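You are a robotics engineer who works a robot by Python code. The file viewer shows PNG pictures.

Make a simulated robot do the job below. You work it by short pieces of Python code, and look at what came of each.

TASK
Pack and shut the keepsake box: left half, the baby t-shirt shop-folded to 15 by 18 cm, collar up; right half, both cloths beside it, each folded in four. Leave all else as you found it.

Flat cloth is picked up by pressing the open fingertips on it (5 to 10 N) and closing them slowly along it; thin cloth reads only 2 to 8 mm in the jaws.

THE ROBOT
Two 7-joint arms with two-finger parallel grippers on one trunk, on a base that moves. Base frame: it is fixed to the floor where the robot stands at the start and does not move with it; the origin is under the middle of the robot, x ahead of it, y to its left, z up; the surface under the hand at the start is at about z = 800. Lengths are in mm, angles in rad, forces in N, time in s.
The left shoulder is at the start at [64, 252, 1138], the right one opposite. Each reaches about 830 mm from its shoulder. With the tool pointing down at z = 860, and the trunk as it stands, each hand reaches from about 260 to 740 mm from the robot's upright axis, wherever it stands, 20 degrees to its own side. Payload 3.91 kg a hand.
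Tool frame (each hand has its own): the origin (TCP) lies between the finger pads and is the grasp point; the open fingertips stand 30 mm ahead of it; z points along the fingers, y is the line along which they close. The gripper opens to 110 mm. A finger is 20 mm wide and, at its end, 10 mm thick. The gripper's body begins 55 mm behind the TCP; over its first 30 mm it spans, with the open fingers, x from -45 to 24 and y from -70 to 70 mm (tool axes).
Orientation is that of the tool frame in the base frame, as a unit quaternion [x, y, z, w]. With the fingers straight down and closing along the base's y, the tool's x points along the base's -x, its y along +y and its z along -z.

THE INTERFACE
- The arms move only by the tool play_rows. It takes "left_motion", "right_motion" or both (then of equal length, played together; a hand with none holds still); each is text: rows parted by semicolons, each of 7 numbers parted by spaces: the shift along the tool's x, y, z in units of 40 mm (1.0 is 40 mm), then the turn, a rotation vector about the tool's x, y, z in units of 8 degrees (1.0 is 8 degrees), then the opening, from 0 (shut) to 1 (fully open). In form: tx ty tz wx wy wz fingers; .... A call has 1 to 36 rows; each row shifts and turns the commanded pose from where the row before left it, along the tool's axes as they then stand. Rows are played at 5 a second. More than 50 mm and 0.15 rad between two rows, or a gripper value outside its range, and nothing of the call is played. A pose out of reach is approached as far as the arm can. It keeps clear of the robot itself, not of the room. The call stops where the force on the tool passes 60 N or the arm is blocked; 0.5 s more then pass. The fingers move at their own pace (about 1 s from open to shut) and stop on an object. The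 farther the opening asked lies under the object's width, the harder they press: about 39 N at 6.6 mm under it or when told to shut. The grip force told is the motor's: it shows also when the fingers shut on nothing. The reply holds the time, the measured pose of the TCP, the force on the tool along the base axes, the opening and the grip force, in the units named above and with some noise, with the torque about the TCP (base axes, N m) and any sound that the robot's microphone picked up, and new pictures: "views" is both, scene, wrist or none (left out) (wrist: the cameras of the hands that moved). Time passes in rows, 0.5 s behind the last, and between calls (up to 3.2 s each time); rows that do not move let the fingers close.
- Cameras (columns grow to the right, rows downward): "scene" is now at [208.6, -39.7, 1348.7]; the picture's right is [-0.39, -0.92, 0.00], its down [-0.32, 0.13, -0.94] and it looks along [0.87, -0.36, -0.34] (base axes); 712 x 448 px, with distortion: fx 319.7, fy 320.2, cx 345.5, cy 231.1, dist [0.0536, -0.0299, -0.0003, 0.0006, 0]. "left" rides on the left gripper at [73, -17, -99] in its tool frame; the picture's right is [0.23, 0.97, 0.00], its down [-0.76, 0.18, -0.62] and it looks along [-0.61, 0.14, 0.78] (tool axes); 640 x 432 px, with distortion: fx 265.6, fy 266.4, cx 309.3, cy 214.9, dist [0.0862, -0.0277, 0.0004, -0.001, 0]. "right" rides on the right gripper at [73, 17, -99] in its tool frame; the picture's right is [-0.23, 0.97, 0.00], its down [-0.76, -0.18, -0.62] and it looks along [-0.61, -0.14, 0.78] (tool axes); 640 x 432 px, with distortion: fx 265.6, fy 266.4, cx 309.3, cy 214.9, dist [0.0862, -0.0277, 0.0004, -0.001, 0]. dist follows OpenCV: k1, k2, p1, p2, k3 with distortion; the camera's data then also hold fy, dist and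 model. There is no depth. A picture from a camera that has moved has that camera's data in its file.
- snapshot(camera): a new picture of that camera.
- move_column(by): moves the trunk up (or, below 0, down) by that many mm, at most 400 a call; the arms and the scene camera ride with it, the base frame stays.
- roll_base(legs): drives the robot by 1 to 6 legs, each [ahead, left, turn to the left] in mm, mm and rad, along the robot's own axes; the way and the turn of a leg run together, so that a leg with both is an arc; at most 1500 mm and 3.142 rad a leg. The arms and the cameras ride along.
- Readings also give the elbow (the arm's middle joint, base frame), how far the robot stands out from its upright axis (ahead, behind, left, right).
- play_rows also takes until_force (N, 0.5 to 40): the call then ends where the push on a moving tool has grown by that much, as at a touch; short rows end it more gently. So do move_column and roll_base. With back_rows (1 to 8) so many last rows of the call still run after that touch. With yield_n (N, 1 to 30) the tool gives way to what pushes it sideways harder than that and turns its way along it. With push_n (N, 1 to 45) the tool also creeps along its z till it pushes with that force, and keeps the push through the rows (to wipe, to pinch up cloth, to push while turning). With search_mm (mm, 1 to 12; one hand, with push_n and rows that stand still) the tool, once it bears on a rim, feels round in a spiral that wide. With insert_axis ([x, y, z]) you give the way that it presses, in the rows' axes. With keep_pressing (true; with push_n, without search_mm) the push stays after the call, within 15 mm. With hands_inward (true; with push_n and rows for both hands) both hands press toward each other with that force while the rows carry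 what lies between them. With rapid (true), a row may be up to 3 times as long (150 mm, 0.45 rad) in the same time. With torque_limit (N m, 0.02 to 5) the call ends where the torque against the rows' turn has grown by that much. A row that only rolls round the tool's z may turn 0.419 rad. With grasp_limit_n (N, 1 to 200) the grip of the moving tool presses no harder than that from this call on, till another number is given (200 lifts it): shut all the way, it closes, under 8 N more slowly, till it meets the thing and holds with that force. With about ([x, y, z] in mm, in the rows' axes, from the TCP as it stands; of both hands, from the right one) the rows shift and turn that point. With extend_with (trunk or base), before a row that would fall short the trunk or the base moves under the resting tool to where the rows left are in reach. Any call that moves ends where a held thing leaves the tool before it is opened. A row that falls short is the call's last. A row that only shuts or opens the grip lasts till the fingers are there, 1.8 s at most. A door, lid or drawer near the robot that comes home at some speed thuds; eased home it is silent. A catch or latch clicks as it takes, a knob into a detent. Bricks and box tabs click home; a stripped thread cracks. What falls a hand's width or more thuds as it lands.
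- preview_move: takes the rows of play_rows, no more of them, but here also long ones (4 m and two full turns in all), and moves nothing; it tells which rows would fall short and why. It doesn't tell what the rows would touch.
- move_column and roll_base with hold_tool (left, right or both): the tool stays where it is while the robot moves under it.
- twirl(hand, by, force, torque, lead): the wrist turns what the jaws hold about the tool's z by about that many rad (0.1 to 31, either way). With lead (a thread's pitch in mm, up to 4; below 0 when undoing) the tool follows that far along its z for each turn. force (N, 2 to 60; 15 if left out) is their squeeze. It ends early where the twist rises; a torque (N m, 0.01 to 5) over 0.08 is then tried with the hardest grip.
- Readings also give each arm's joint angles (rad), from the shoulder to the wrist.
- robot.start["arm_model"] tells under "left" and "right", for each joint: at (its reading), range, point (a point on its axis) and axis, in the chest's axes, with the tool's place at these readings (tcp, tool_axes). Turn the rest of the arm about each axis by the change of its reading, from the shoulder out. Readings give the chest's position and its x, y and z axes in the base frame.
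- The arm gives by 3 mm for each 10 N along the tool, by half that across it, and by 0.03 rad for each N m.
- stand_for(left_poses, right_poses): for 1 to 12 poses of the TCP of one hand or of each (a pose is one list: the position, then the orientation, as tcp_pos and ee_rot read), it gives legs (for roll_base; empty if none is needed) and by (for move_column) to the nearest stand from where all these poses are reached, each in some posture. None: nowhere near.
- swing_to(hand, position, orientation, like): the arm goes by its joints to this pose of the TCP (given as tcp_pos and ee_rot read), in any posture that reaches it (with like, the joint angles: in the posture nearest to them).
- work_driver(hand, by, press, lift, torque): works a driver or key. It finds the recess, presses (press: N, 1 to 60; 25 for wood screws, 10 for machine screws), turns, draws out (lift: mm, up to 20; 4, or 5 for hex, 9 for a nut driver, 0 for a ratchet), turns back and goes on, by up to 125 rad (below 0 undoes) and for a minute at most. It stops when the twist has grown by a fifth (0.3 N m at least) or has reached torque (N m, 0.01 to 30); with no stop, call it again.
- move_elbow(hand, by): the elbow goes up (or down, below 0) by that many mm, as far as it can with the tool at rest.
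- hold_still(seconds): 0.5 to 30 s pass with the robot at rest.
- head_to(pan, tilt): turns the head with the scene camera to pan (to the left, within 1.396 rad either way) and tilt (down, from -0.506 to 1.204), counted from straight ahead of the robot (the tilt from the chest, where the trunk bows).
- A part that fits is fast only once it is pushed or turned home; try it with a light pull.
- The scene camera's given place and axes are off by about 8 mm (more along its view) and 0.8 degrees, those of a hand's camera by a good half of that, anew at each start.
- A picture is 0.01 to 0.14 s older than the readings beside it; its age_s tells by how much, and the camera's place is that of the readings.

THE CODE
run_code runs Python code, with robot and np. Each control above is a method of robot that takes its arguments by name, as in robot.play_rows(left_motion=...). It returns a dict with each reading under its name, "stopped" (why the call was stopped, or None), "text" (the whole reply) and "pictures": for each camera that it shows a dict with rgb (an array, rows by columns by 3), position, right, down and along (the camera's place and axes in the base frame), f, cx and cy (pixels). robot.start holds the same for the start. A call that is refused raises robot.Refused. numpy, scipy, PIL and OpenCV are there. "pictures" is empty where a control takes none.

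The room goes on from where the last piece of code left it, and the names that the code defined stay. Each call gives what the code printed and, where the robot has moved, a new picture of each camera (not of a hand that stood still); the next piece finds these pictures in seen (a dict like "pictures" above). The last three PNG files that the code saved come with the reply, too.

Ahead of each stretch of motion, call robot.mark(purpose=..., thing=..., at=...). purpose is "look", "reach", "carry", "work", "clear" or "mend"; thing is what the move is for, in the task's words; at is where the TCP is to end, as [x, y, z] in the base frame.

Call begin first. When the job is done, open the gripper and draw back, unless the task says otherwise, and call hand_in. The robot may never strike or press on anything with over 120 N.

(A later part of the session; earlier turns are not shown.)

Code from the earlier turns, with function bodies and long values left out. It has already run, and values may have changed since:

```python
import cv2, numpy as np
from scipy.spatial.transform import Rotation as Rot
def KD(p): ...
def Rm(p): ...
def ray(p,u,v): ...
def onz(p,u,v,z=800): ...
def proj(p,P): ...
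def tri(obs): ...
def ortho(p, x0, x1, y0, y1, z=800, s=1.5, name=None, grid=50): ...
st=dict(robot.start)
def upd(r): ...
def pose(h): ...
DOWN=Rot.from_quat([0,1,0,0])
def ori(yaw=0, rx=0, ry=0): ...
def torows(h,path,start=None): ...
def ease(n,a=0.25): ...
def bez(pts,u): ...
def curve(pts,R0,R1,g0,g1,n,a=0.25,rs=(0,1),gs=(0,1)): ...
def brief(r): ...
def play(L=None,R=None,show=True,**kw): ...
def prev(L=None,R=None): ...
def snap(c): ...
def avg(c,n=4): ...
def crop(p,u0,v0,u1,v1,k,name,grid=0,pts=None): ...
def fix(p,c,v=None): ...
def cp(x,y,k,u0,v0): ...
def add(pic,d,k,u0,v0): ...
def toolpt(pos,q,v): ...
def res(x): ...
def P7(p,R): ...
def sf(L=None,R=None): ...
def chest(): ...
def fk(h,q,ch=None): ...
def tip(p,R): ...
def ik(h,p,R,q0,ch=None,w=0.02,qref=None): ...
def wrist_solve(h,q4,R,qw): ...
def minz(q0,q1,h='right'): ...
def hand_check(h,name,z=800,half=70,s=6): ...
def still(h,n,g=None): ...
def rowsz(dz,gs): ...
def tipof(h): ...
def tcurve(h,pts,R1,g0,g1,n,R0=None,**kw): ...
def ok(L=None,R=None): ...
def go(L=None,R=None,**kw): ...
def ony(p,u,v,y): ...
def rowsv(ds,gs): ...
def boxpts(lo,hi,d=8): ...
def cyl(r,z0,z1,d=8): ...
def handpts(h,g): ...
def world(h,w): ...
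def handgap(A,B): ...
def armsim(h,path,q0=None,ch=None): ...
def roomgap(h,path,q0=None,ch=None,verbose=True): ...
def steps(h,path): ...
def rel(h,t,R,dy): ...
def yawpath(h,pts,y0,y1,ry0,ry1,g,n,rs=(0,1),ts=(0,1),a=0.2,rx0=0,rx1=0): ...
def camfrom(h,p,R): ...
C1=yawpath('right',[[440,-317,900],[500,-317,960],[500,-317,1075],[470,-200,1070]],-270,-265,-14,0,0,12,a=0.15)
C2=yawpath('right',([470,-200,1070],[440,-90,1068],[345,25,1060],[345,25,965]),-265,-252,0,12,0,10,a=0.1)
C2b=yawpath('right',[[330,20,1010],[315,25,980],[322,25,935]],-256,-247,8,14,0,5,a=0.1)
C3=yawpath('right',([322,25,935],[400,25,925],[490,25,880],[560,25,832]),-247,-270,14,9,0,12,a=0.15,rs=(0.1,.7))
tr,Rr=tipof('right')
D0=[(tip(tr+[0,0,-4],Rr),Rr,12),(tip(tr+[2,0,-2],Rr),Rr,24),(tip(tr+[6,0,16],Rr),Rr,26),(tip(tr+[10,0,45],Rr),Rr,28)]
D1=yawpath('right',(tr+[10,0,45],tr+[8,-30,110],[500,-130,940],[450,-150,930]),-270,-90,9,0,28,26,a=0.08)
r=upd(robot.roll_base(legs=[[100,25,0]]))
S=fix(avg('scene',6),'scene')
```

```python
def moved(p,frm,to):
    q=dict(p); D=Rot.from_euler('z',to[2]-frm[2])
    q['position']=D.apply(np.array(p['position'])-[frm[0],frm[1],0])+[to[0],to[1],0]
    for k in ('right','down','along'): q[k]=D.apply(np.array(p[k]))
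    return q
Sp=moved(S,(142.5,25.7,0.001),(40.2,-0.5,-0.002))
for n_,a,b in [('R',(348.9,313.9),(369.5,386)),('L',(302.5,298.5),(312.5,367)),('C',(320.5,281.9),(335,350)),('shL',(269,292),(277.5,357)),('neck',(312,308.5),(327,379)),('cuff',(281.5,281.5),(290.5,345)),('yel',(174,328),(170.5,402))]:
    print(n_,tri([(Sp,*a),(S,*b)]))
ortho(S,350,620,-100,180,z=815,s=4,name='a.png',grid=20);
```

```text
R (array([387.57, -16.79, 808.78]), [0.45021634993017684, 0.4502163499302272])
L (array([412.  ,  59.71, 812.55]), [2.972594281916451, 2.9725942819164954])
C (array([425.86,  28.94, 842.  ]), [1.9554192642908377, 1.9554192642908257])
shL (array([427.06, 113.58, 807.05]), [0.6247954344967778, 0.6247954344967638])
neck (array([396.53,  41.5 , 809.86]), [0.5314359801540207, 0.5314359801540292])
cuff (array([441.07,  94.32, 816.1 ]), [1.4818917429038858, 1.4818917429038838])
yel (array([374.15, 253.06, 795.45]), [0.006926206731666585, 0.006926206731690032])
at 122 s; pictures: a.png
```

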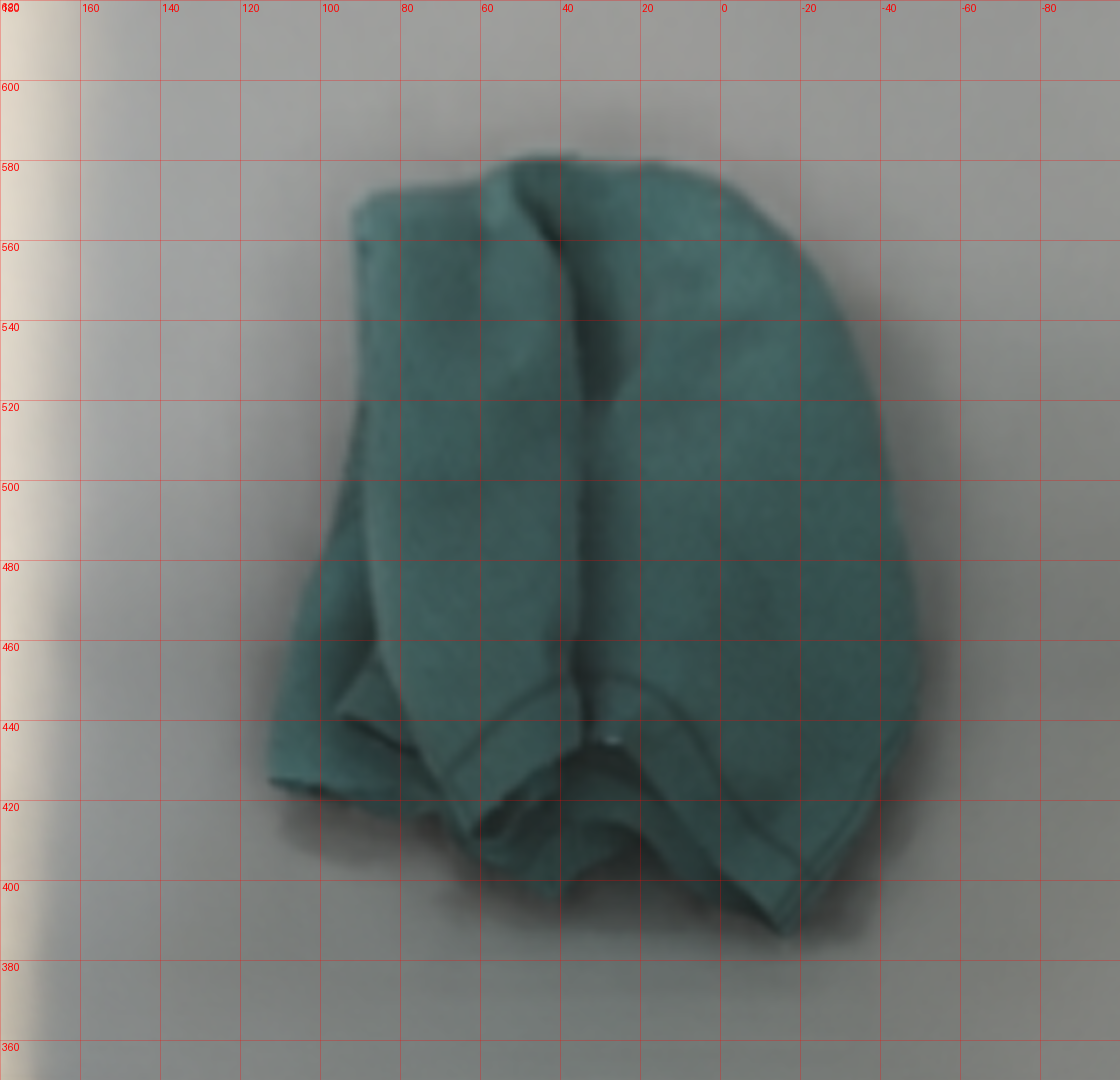

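```python
B=yawpath('right',[[470,-80,930],[400,-15,920],[398,-15,850]],-90,0,0,0,44,14,a=0.2)
print(steps('right',B))
robot.mark(purpose='mend',thing='baby t-shirt, right hem corner',at=[398,-15,832])
r=go(R=B)
pR=fix(avg('right'),'right'); crop(pR,160,40,560,280,3,'a.png',20); hand_check('right','b.png',z=806);
```

```text
(np.float64(18.9), 0.132)
stopped: None
left pos [483.0, 296.9, 989.0] z [-0.0, -0.0, -1.0] y [-0.17, 0.98, -0.0] F [0.1, -0.2, -0.2] gap 27.0 grip 0.0 elb [335.9, 561.0, 1113.7] q [1.85, 1.093, -1.203, 2.264, -1.508, 1.777, -1.806]
right pos [397.0, -15.2, 879.8] z [0.0, -0.0, -1.0] y [-0.0, 1.0, -0.0] F [-0.2, 0.1, 0.0] gap 44.0 grip 0.0 elb [483.2, -309.1, 1108.0] q [1.969, 0.34, -1.749, 2.274, -1.752, 1.463, -1.194]
right joints allow a turn about the tool's z of: [4.363, -1.745] | robot x, y, heading: [95.6, 27.0, 0.001] | chest position: [142.3, 25.7, 1145.8] | stops so far: 1
at 125 s; pictures: scene, right, a.png, b.png
```

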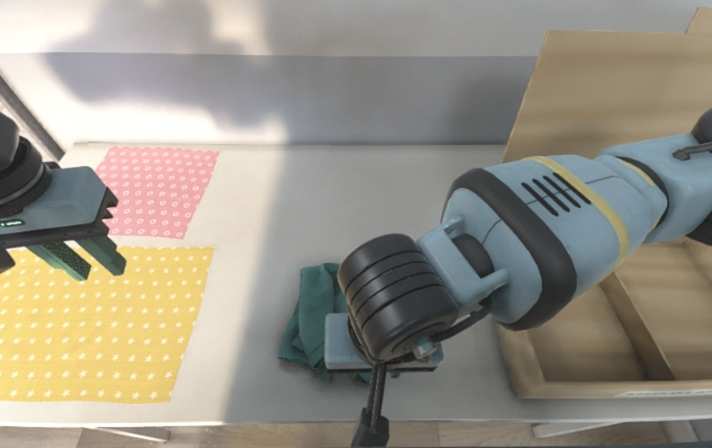

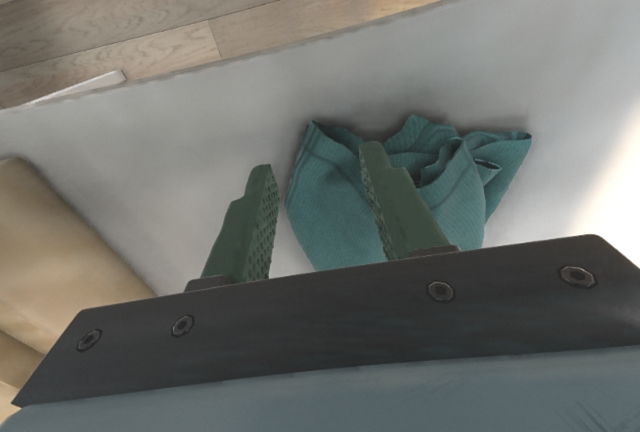

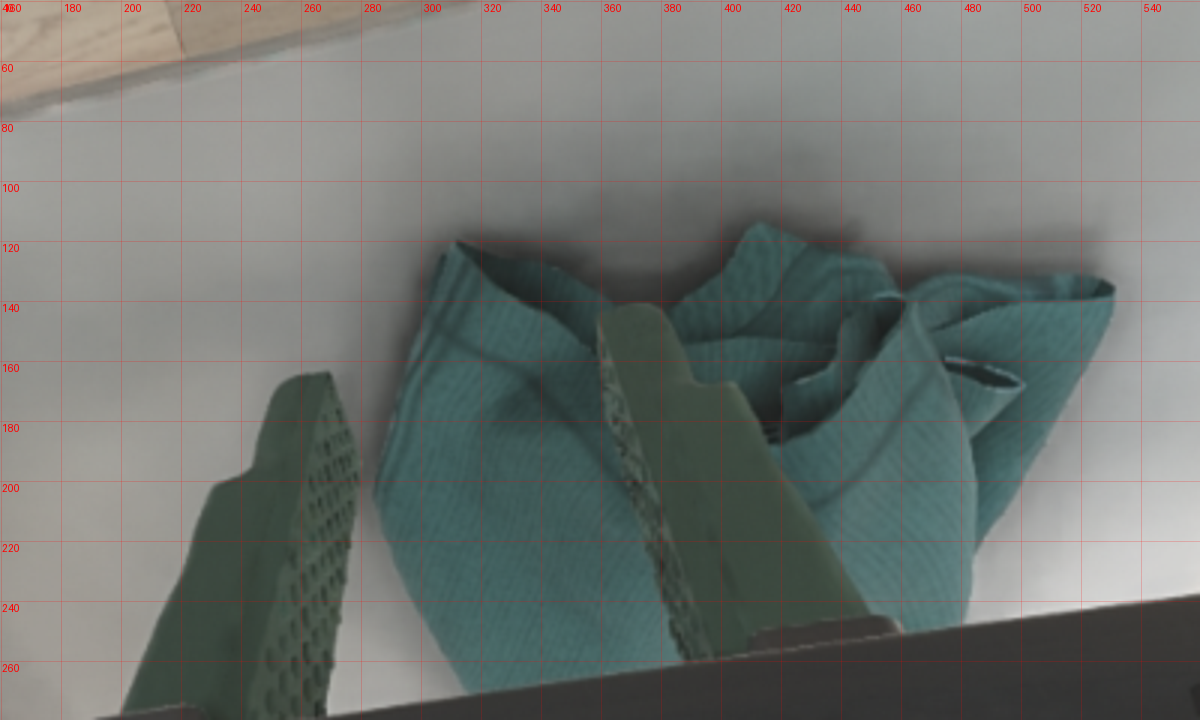

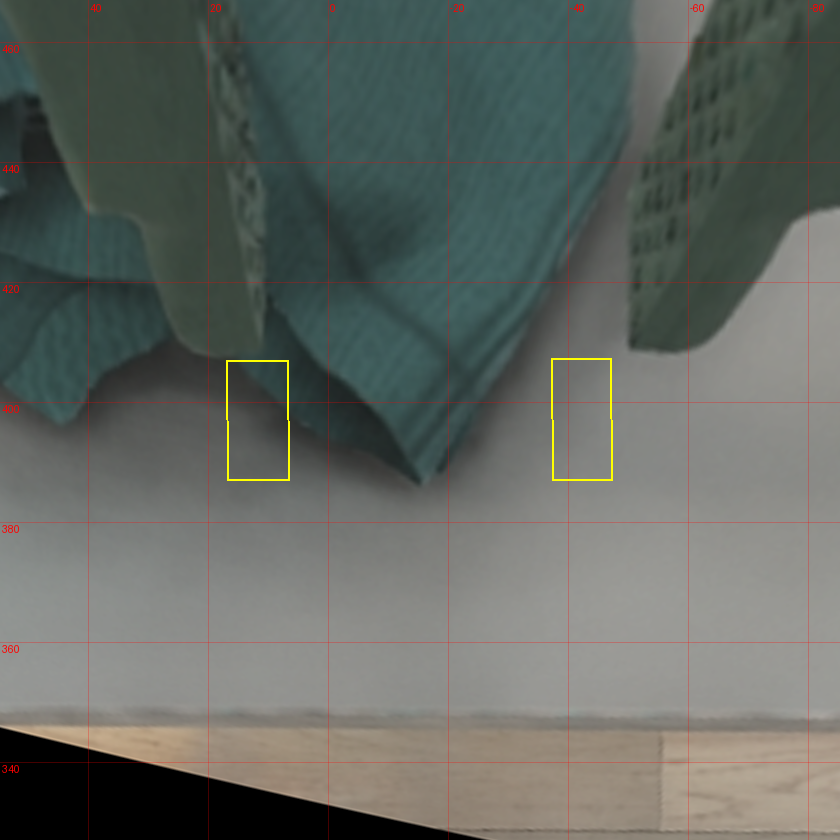

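```python
for n_,a,b in [('Rcorner',(369.5,386),(311.5,120)),('L',(312.5,367),(463,139)),('neckL',(327,379),(413,114)),('shL',(277.5,357),(531,135)),('cuff',(290.5,345),(500,167)),('hemline/seam',(376,373),(303,148)),('edge',(390,340),(284,204)),('hemlinebend',(361,360),(340,168)),('C',(333,350),(418,187)),('collar arch',(339,366),(380,146))]:
    print(n_,tri([(S,*a),(pR,*b)]))
crop(pR,270,100,430,220,8,'a.png',10)
```

```text
Rcorner (array([390.26, -16.91, 794.42]), [0.6620737395959853, 0.6620737395959764])
L (array([404.97,  61.43, 834.89]), [1.0199120503375767, 1.0199120503374857])
neckL (array([394.97,  42.56, 812.26]), [1.095380735767479, 1.0953807357672398])
shL (array([426.82, 114.46, 806.44]), [0.3241929184465164, 0.3241929184464665])
cuff (array([440.95,  96.36, 814.23]), [0.5094544437744123, 0.5094544437744295])
hemline/seam (array([406.72, -26.84, 796.95]), [0.8626931789032806, 0.8626931789032929])
edge (array([455.27, -53.91, 790.43]), [0.4475673373887973, 0.44756733738883614])
hemlinebend (array([420.18,  -4.48, 811.34]), [1.5170777836908251, 1.517077783690821])
C (array([422.85,  35.31, 846.08]), [2.246900354853139, 2.2469003548530817])
collar arch (array([415.29,  25.6 , 800.83]), [0.1500105524767976, 0.15001055247679002])
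at 125 s; pictures: a.png
```

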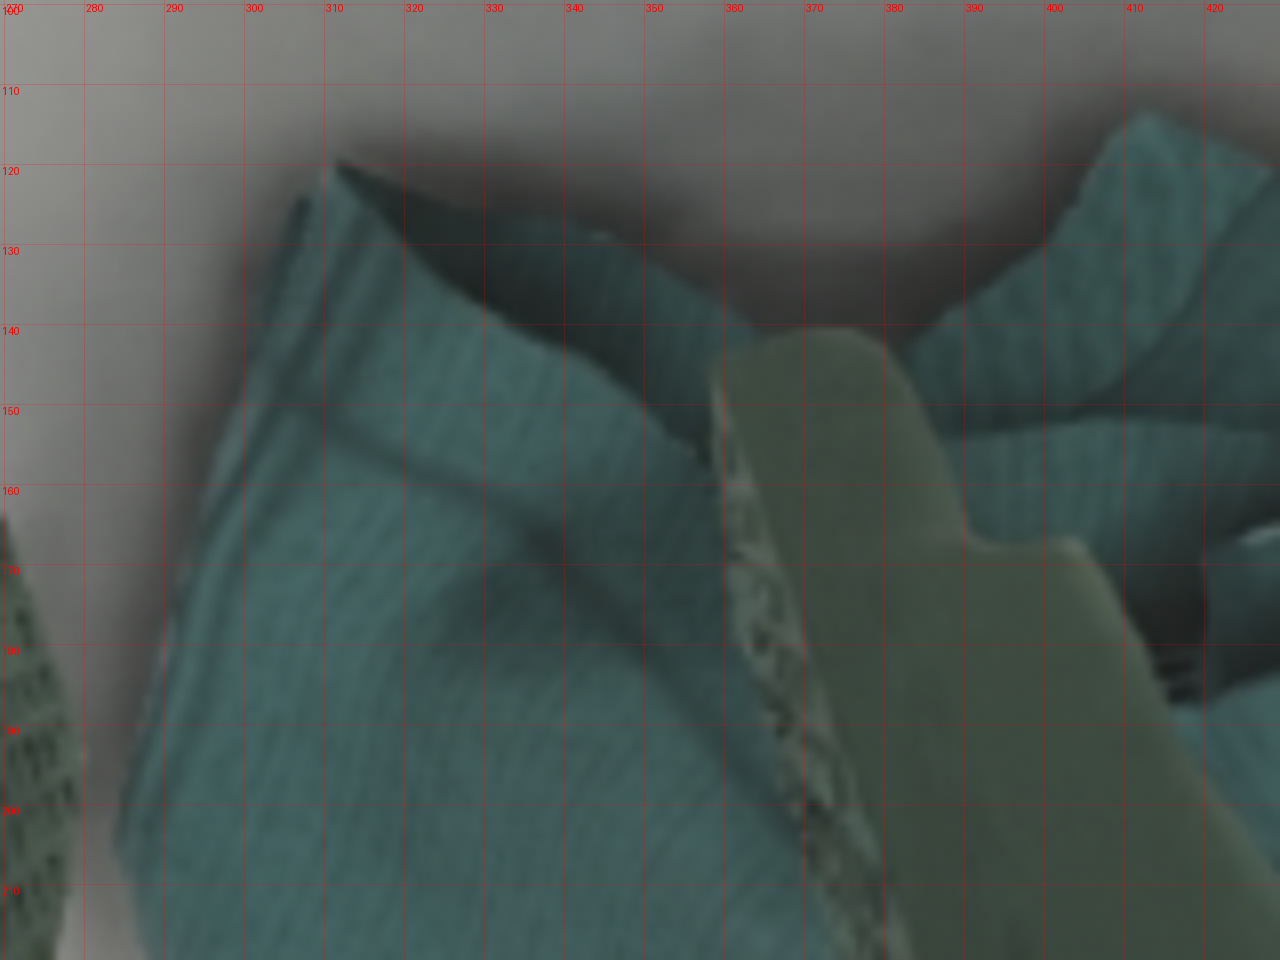

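```python
B=tcurve('right',[[401,-21,808]],DOWN,44,26,4,gs=(0,.7)); B+=[B[-1]]*3
r=go(R=B,push_n=6); print(tipof('right')[0])
if st['right_ft_force'][2]>3.5:
    r=upd(robot.play_rows(right_motion=rowsz([],[21,16,11,5,0,0]),push_n=6)); brief(r)
pR=fix(avg('right',2),'right'); crop(pR,160,40,560,280,3,'a.png')
if st['right_finger_gap']>0.8:
    B=tcurve('right',[[402,-24,835],[425,-50,865]],DOWN,0,0,6)
    r=go(R=B)
S=fix(avg('scene'),'scene'); crop(S,230,200,480,420,5,'b.png',20)
```

```text
stopped: None
left pos [482.9, 296.9, 988.9] z [-0.0, -0.0, -1.0] y [-0.18, 0.98, -0.0] F [0.1, -0.2, 0.0] gap 27.0 grip 0.1 elb [335.9, 561.0, 1113.7] q [1.848, 1.093, -1.203, 2.264, -1.508, 1.775, -1.806]
right pos [401.8, -20.6, 832.9] z [0.0, 0.0, -1.0] y [0.0, 1.0, 0.0] F [-0.8, -0.1, 6.2] gap 25.9 grip 0.0 elb [478.1, -313.8, 1079.8] q [1.885, 0.356, -1.834, 2.231, -1.885, 1.414, -1.216]
right joints allow a turn about the tool's z of: [4.538, -1.92] | robot x, y, heading: [95.6, 27.0, 0.001] | chest position: [142.1, 25.7, 1145.8] | stops so far: 1
[401.92 -20.54 802.9 ]
stopped: None
left pos [482.8, 296.9, 989.1] z [-0.0, -0.0, -1.0] y [-0.17, 0.98, -0.0] F [0.1, -0.1, -0.1] gap 27.0 grip 0.1 elb [335.9, 561.0, 1113.7] q [1.85, 1.093, -1.203, 2.264, -1.508, 1.777, -1.806]
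right pos [401.9, -20.1, 833.0] z [0.0, 0.01, -1.0] y [0.0, 1.0, 0.01] F [-0.9, 0.7, 5.4] gap 1.6 grip 39.3 elb [477.9, -315.1, 1079.8] q [1.885, 0.358, -1.833, 2.231, -1.887, 1.41, -1.22]
right joints allow a turn about the tool's z of: [4.538, -1.92] | robot x, y, heading: [95.6, 27.0, 0.001] | chest position: [142.0, 25.7, 1145.8] | stops so far: 1
stopped: None
left pos [483.0, 296.9, 989.1] z [-0.0, -0.0, -1.0] y [-0.18, 0.98, -0.0] F [0.0, 0.0, -0.2] gap 27.0 grip 0.1 elb [335.9, 561.0, 1113.7] q [1.85, 1.093, -1.203, 2.264, -1.508, 1.777, -1.806]
right pos [424.5, -50.7, 892.2] z [-0.0, -0.01, -1.0] y [0.0, 1.0, -0.01] F [-0.4, 0.2, -0.2] gap 1.6 grip 39.3 elb [468.9, -353.0, 1119.9] q [1.998, 0.478, -1.726, 2.281, -1.712, 1.468, -1.323]
right joints allow a turn about the tool's z of: [4.363, -1.571] | robot x, y, heading: [95.6, 27.0, 0.001] | chest position: [142.3, 25.6, 1145.8] | stops so far: 1
at 131 s; pictures: scene, right, a.png, b.png
```

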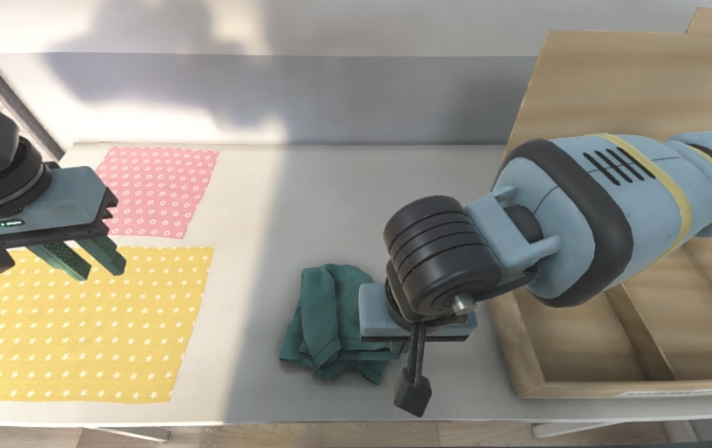

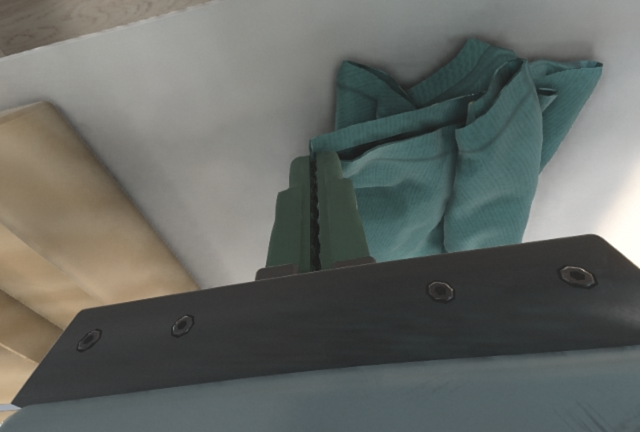

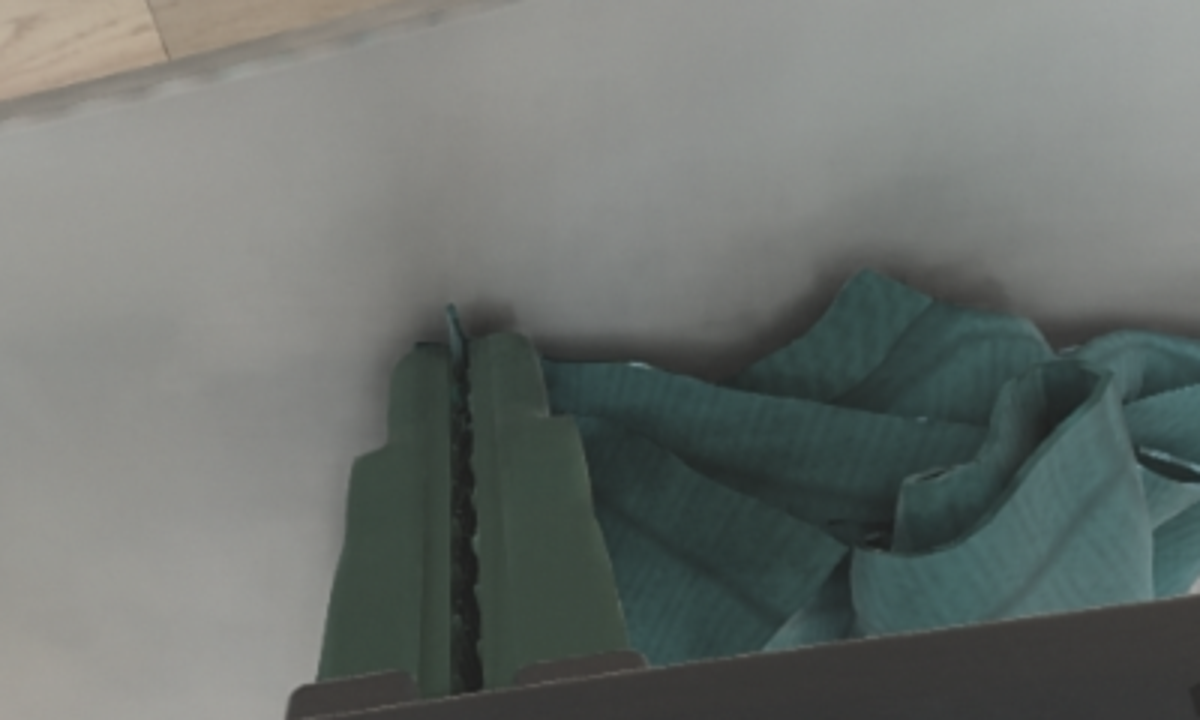

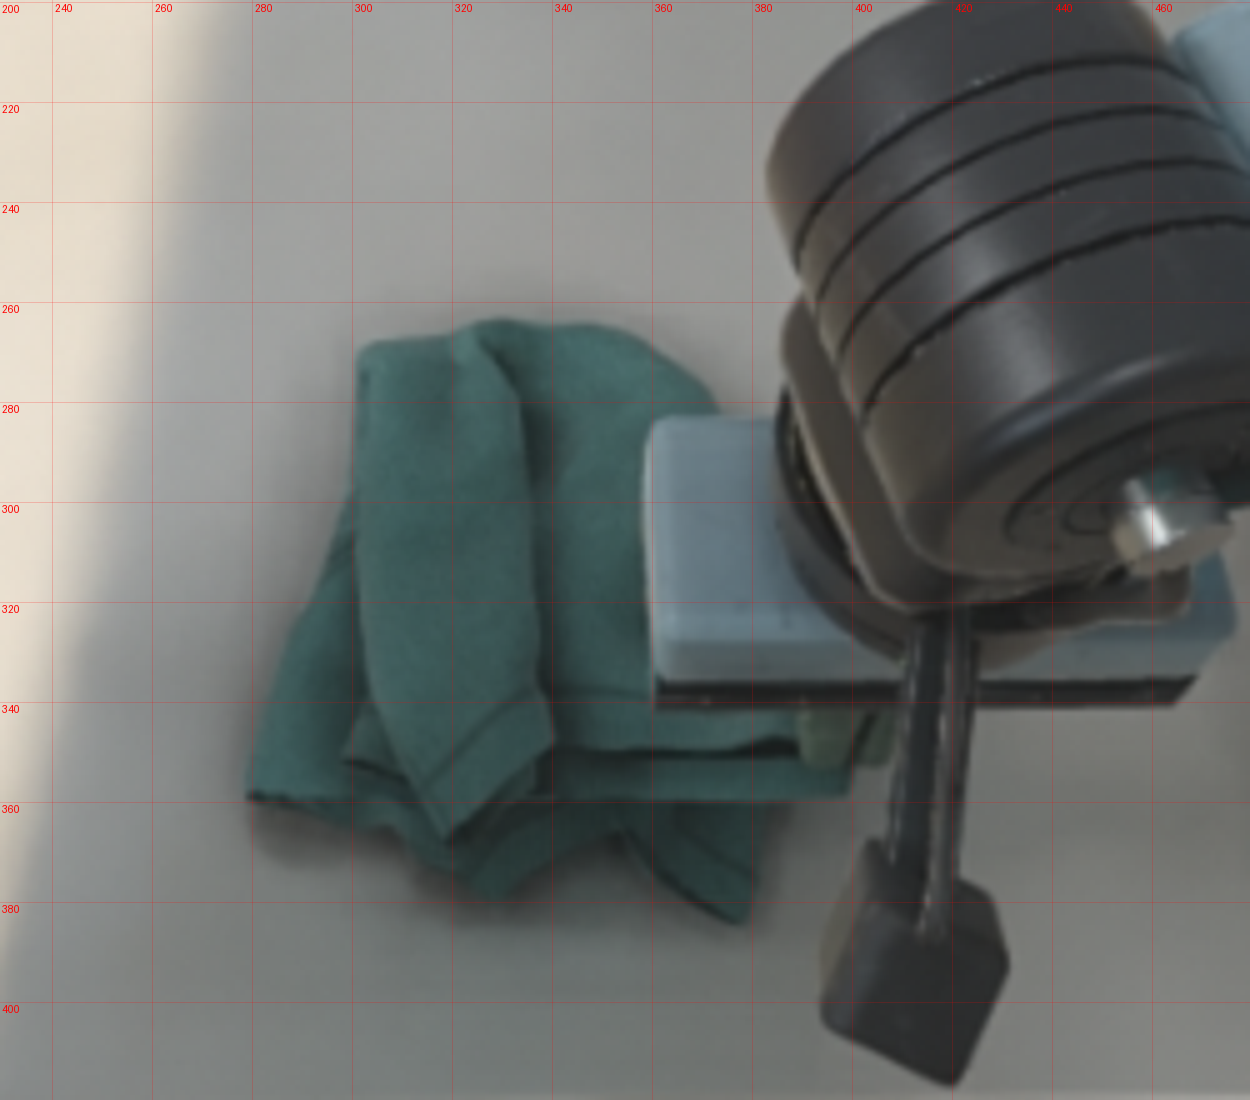

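```python
n=11
A=tcurve('left',[[450,170,950],[412,62,930],[412,60,872]],ori(rx=-12),27,46,n)
B=tcurve('right',[[428,-78,866]],ori(rx=8),0,0,n)
print(handgap(A,B))
robot.mark(purpose='mend',thing='baby t-shirt, left end of the hem',at=[414,55,850])
r=go(L=A,R=B)
pR=fix(avg('right'),'right'); pL=fix(avg('left'),'left'); crop(pR,340,0,640,220,4,'b.png',20); crop(pL,140,20,440,260,4,'a.png',20)
```

```text
[200. 185. 164. 142. 120.  98.  76.  55.  39.  32.  31.]
stopped: None
left pos [412.0, 65.9, 901.2] z [-0.0, -0.2, -0.98] y [0.0, 0.98, -0.2] F [-0.4, -1.1, -0.5] gap 47.0 grip 0.1 elb [451.0, 407.1, 1032.9] q [1.688, 0.483, -1.419, 2.328, -1.857, 1.567, -1.353]
right pos [428.4, -82.3, 894.9] z [-0.0, 0.14, -0.99] y [-0.0, 0.99, 0.14] F [0.0, 0.4, 0.0] gap 1.6 grip 39.1 elb [435.0, -416.0, 1112.1] q [1.969, 0.693, -1.696, 2.37, -1.745, 1.353, -1.452]
left joints allow a turn about the tool's z of: [1.745, -4.538] | right joints allow a turn about the tool's z of: [4.538, -1.571] | robot x, y, heading: [95.6, 27.0, 0.001] | chest position: [142.5, 25.5, 1144.6] | stops so far: 1
at 134 s; pictures: scene, right, left, b.png, a.png
```

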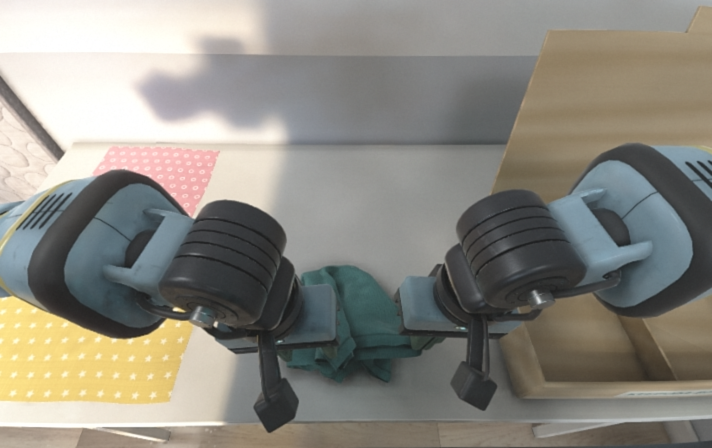

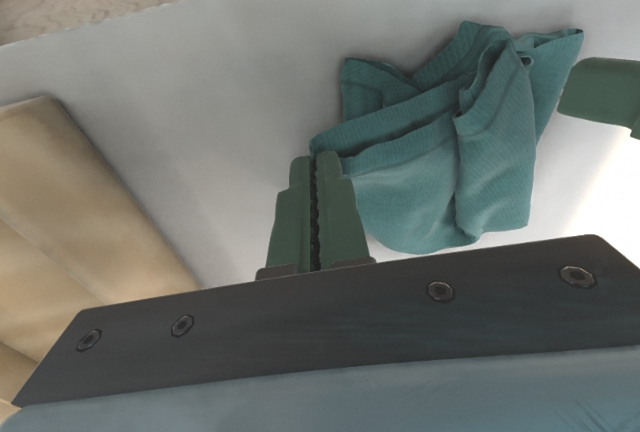

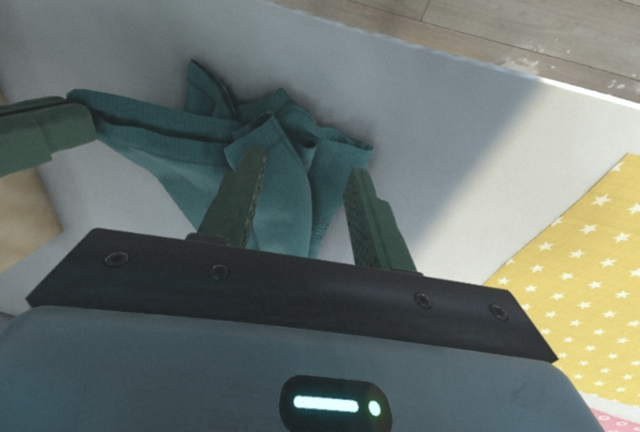

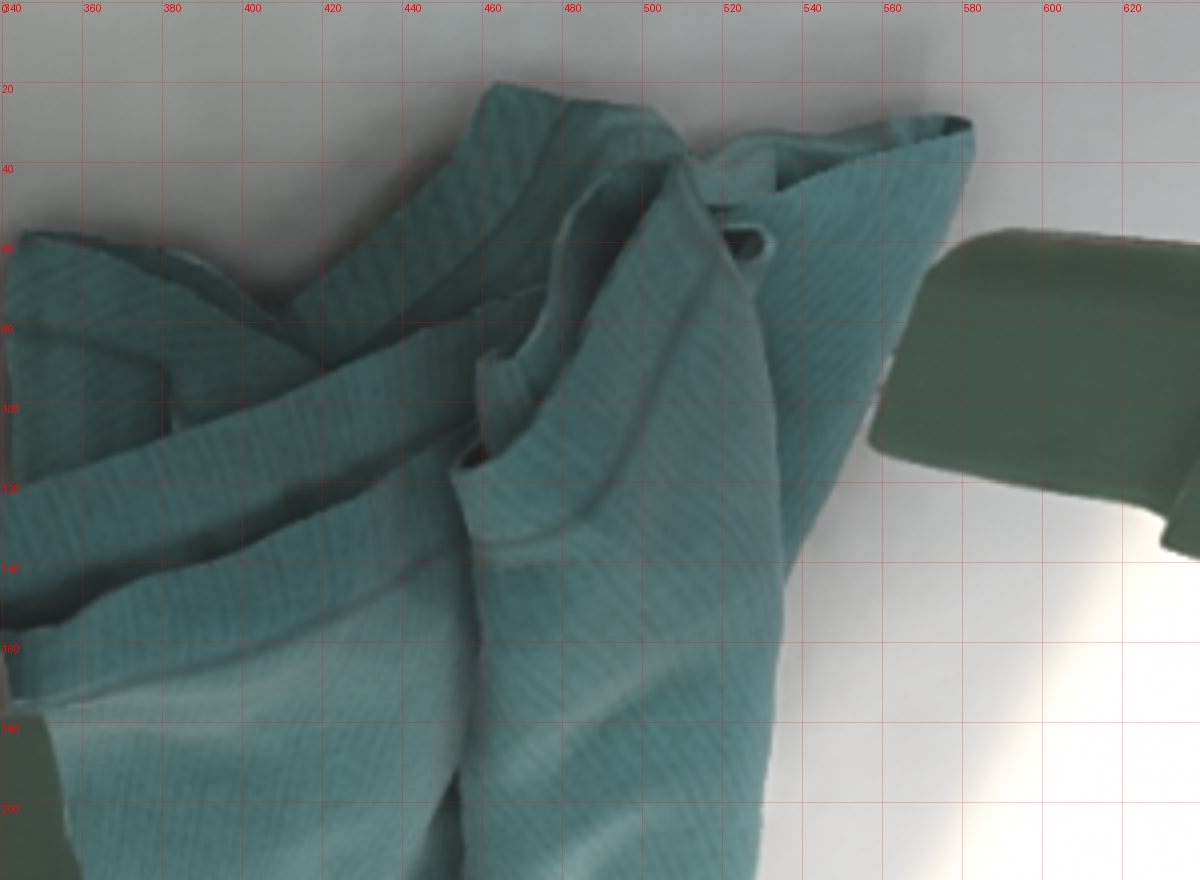

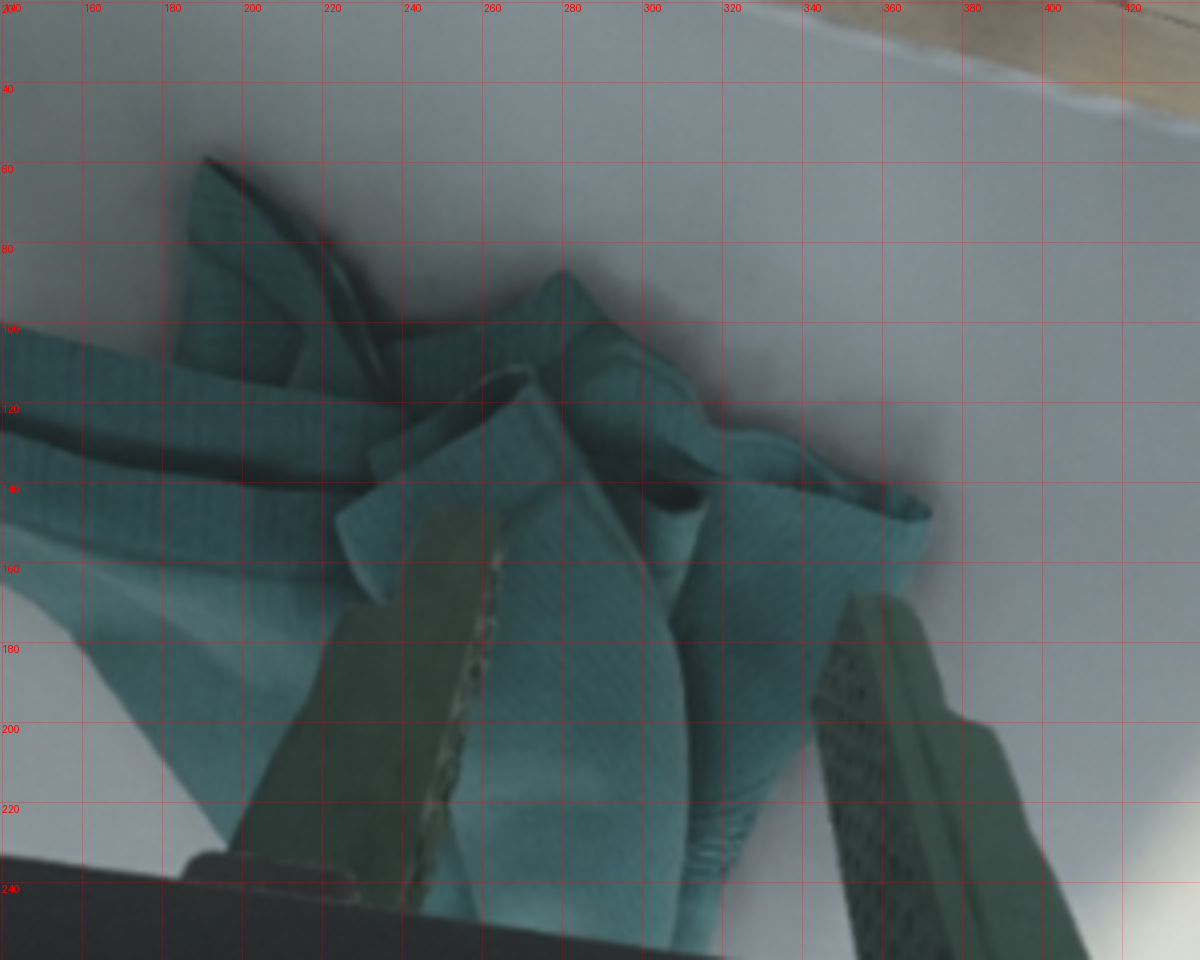

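```python
for n_,a,b in [('corner',(271,114),(508,40)),('seam/hemline',(286,140),(518,60)),('lobe end',(223,148),(452,117)),('lower lobe',(232,134),(459,89)),('neck',(280,87),(463,20)),('bump',(312,116),(503,27)),('cuff',(314,145),(531,60)),('shL',(372,147),(582,30)),('shR',(190,59),(345,58)),('edge',(309,183),(532,100))]:
    print(n_,tri([(pL,*a),(pR,*b)]))
```

```text
corner (array([398.14,  27.35, 841.79]), [1.971870492281087, 1.9718704922810746])
seam/hemline (array([411.59,  38.47, 837.86]), [0.56028912265052, 0.5602891226504826])
lobe end (array([426.04,   0.07, 848.87]), [1.3690719448079616, 1.3690719448078752])
lower lobe (array([414.98,   4.51, 845.3 ]), [0.22546987578880046, 0.22546987578866268])
neck (array([389.79,  22.78, 810.2 ]), [1.8556326417625677, 1.8556326417627182])
bump (array([401.1 ,  48.44, 808.49]), [0.4314500597674522, 0.43145005976738926])
cuff (array([416.56,  56.3 , 824.66]), [2.1355450270498713, 2.135545027049926])
shL (array([412.86,  97.5 , 808.34]), [2.8188915500534897, 2.818891550053512])
shR (array([391.33, -43.99, 805.45]), [1.7597097464247942, 1.7597097464246685])
edge (array([440.98,  59.91, 830.39]), [0.673030025442056, 0.6730300254420508])
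at 134 s; pictures: none, as the robot has not moved
```

```python
n=7
A=tcurve('left',[[405,28,872],[405,27,829]],ori(rx=-15),47,38,n)
B=tcurve('right',[tipof('right')[0]+[0,3,0]],ori(rx=27),0,0,n,rs=(0,.6))
print(handgap(A,B),steps('right',B))
r=go(L=A,R=B)
pR=fix(avg('right',2),'right'); pL=fix(avg('left',2),'left'); crop(pR,340,0,640,240,4,'b.png',20); crop(pL,160,20,460,260,4,'a.png',20)
```

```text
[30. 29. 31. 39. 40. 42. 43.] (np.float64(2.4), 0.097)
stopped: None
left pos [405.6, 35.2, 858.2] z [-0.0, -0.27, -0.96] y [0.0, 0.96, -0.27] F [-0.5, -1.3, -0.5] gap 37.0 grip 0.1 elb [445.1, 388.9, 1002.0] q [1.593, 0.428, -1.497, 2.265, -2.014, 1.473, -1.358]
right pos [428.5, -89.2, 892.0] z [-0.0, 0.46, -0.89] y [-0.0, 0.89, 0.46] F [-0.4, -0.1, -0.1] gap 1.6 grip 39.3 elb [376.0, -478.0, 1093.0] q [1.854, 0.946, -1.665, 2.419, -1.782, 1.019, -1.665]
left joints allow a turn about the tool's z of: [1.745, -4.712] | right joints allow a turn about the tool's z of: [4.712, -1.396] | robot x, y, heading: [95.6, 27.0, 0.001] | chest position: [142.3, 25.6, 1145.1] | stops so far: 1
at 136 s; pictures: scene, right, left, b.png, a.png
```

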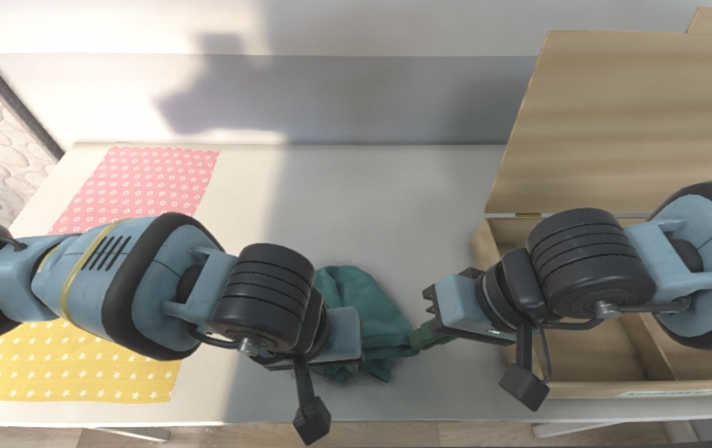

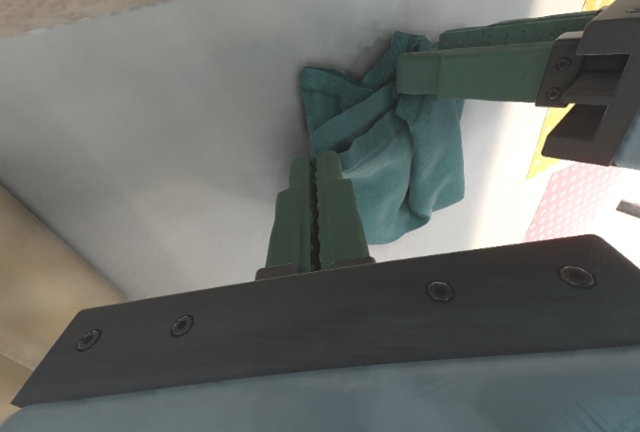

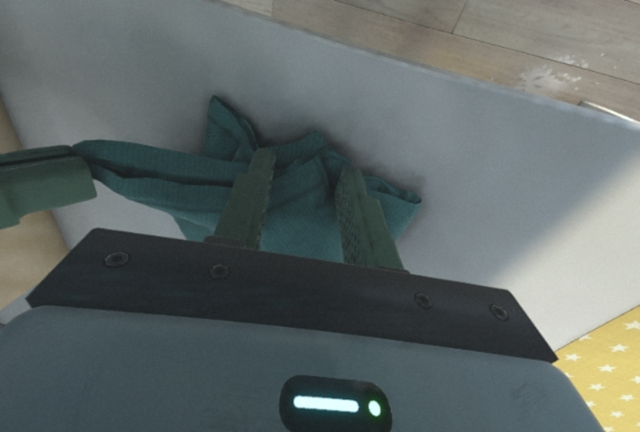

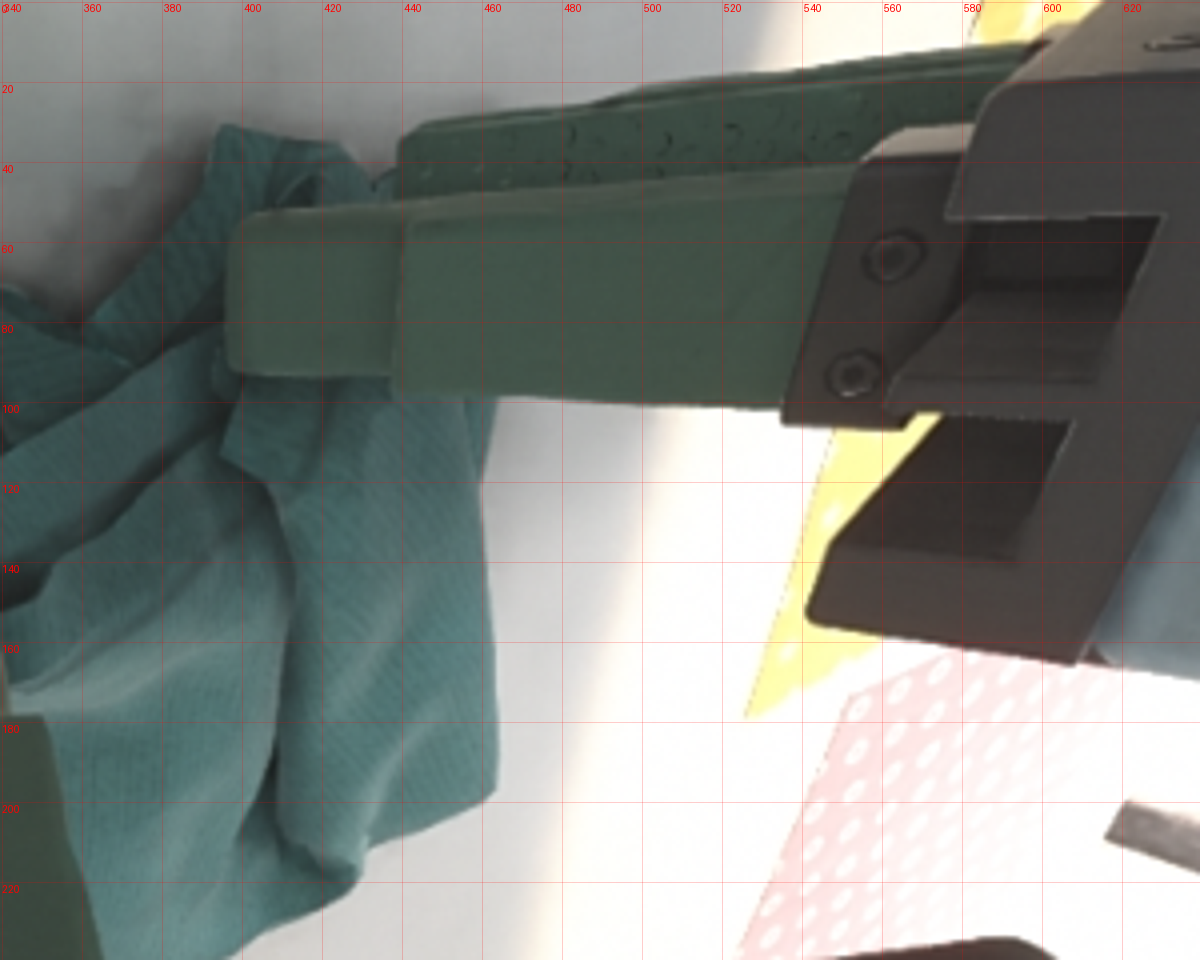

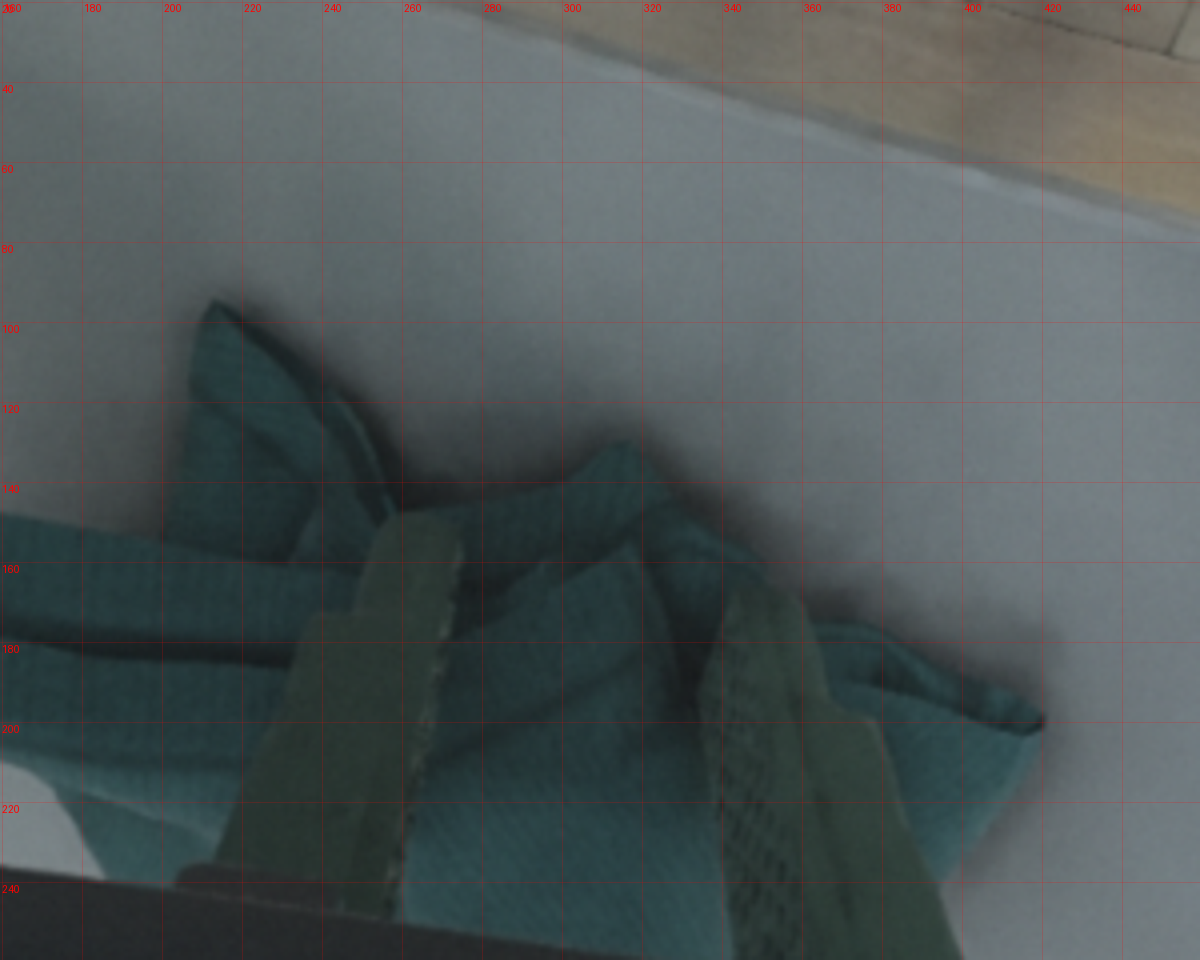

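```python
print(tri([(pL,317,156),(pR,416,43)]))
tl,Rl=tipof('left')
A=[(tip(tl+[2,0,-3],Rl),Rl,37),(tip(tl+[4,0,-6],Rl),Rl,37)]+[(tip(tl+[4,0,-6],Rl),Rl,g) for g in (29,21,13,5,0,0)]
r=go(L=A)
pL=fix(avg('left',2),'left'); crop(pL,160,20,460,260,4,'a.png',20)
```

```text
(array([399.26,  29.71, 820.24]), [1.4292191114654358, 1.429219111465509])
stopped: None
left pos [409.1, 35.3, 852.7] z [-0.0, -0.27, -0.96] y [-0.0, 0.96, -0.27] F [-0.5, -1.3, -0.5] gap 3.8 grip 38.6 elb [442.9, 389.9, 1000.0] q [1.585, 0.433, -1.504, 2.251, -2.025, 1.463, -1.372]
right pos [428.5, -89.1, 892.0] z [-0.0, 0.46, -0.89] y [-0.0, 0.89, 0.46] F [-0.3, -0.3, -0.1] gap 1.6 grip 39.4 elb [376.0, -478.0, 1093.0] q [1.854, 0.946, -1.667, 2.419, -1.782, 1.019, -1.665]
left joints allow a turn about the tool's z of: [1.745, -4.712] | robot x, y, heading: [95.6, 27.0, 0.001] | chest position: [142.3, 25.6, 1145.1] | stops so far: 1
at 139 s; pictures: scene, left, a.png
```

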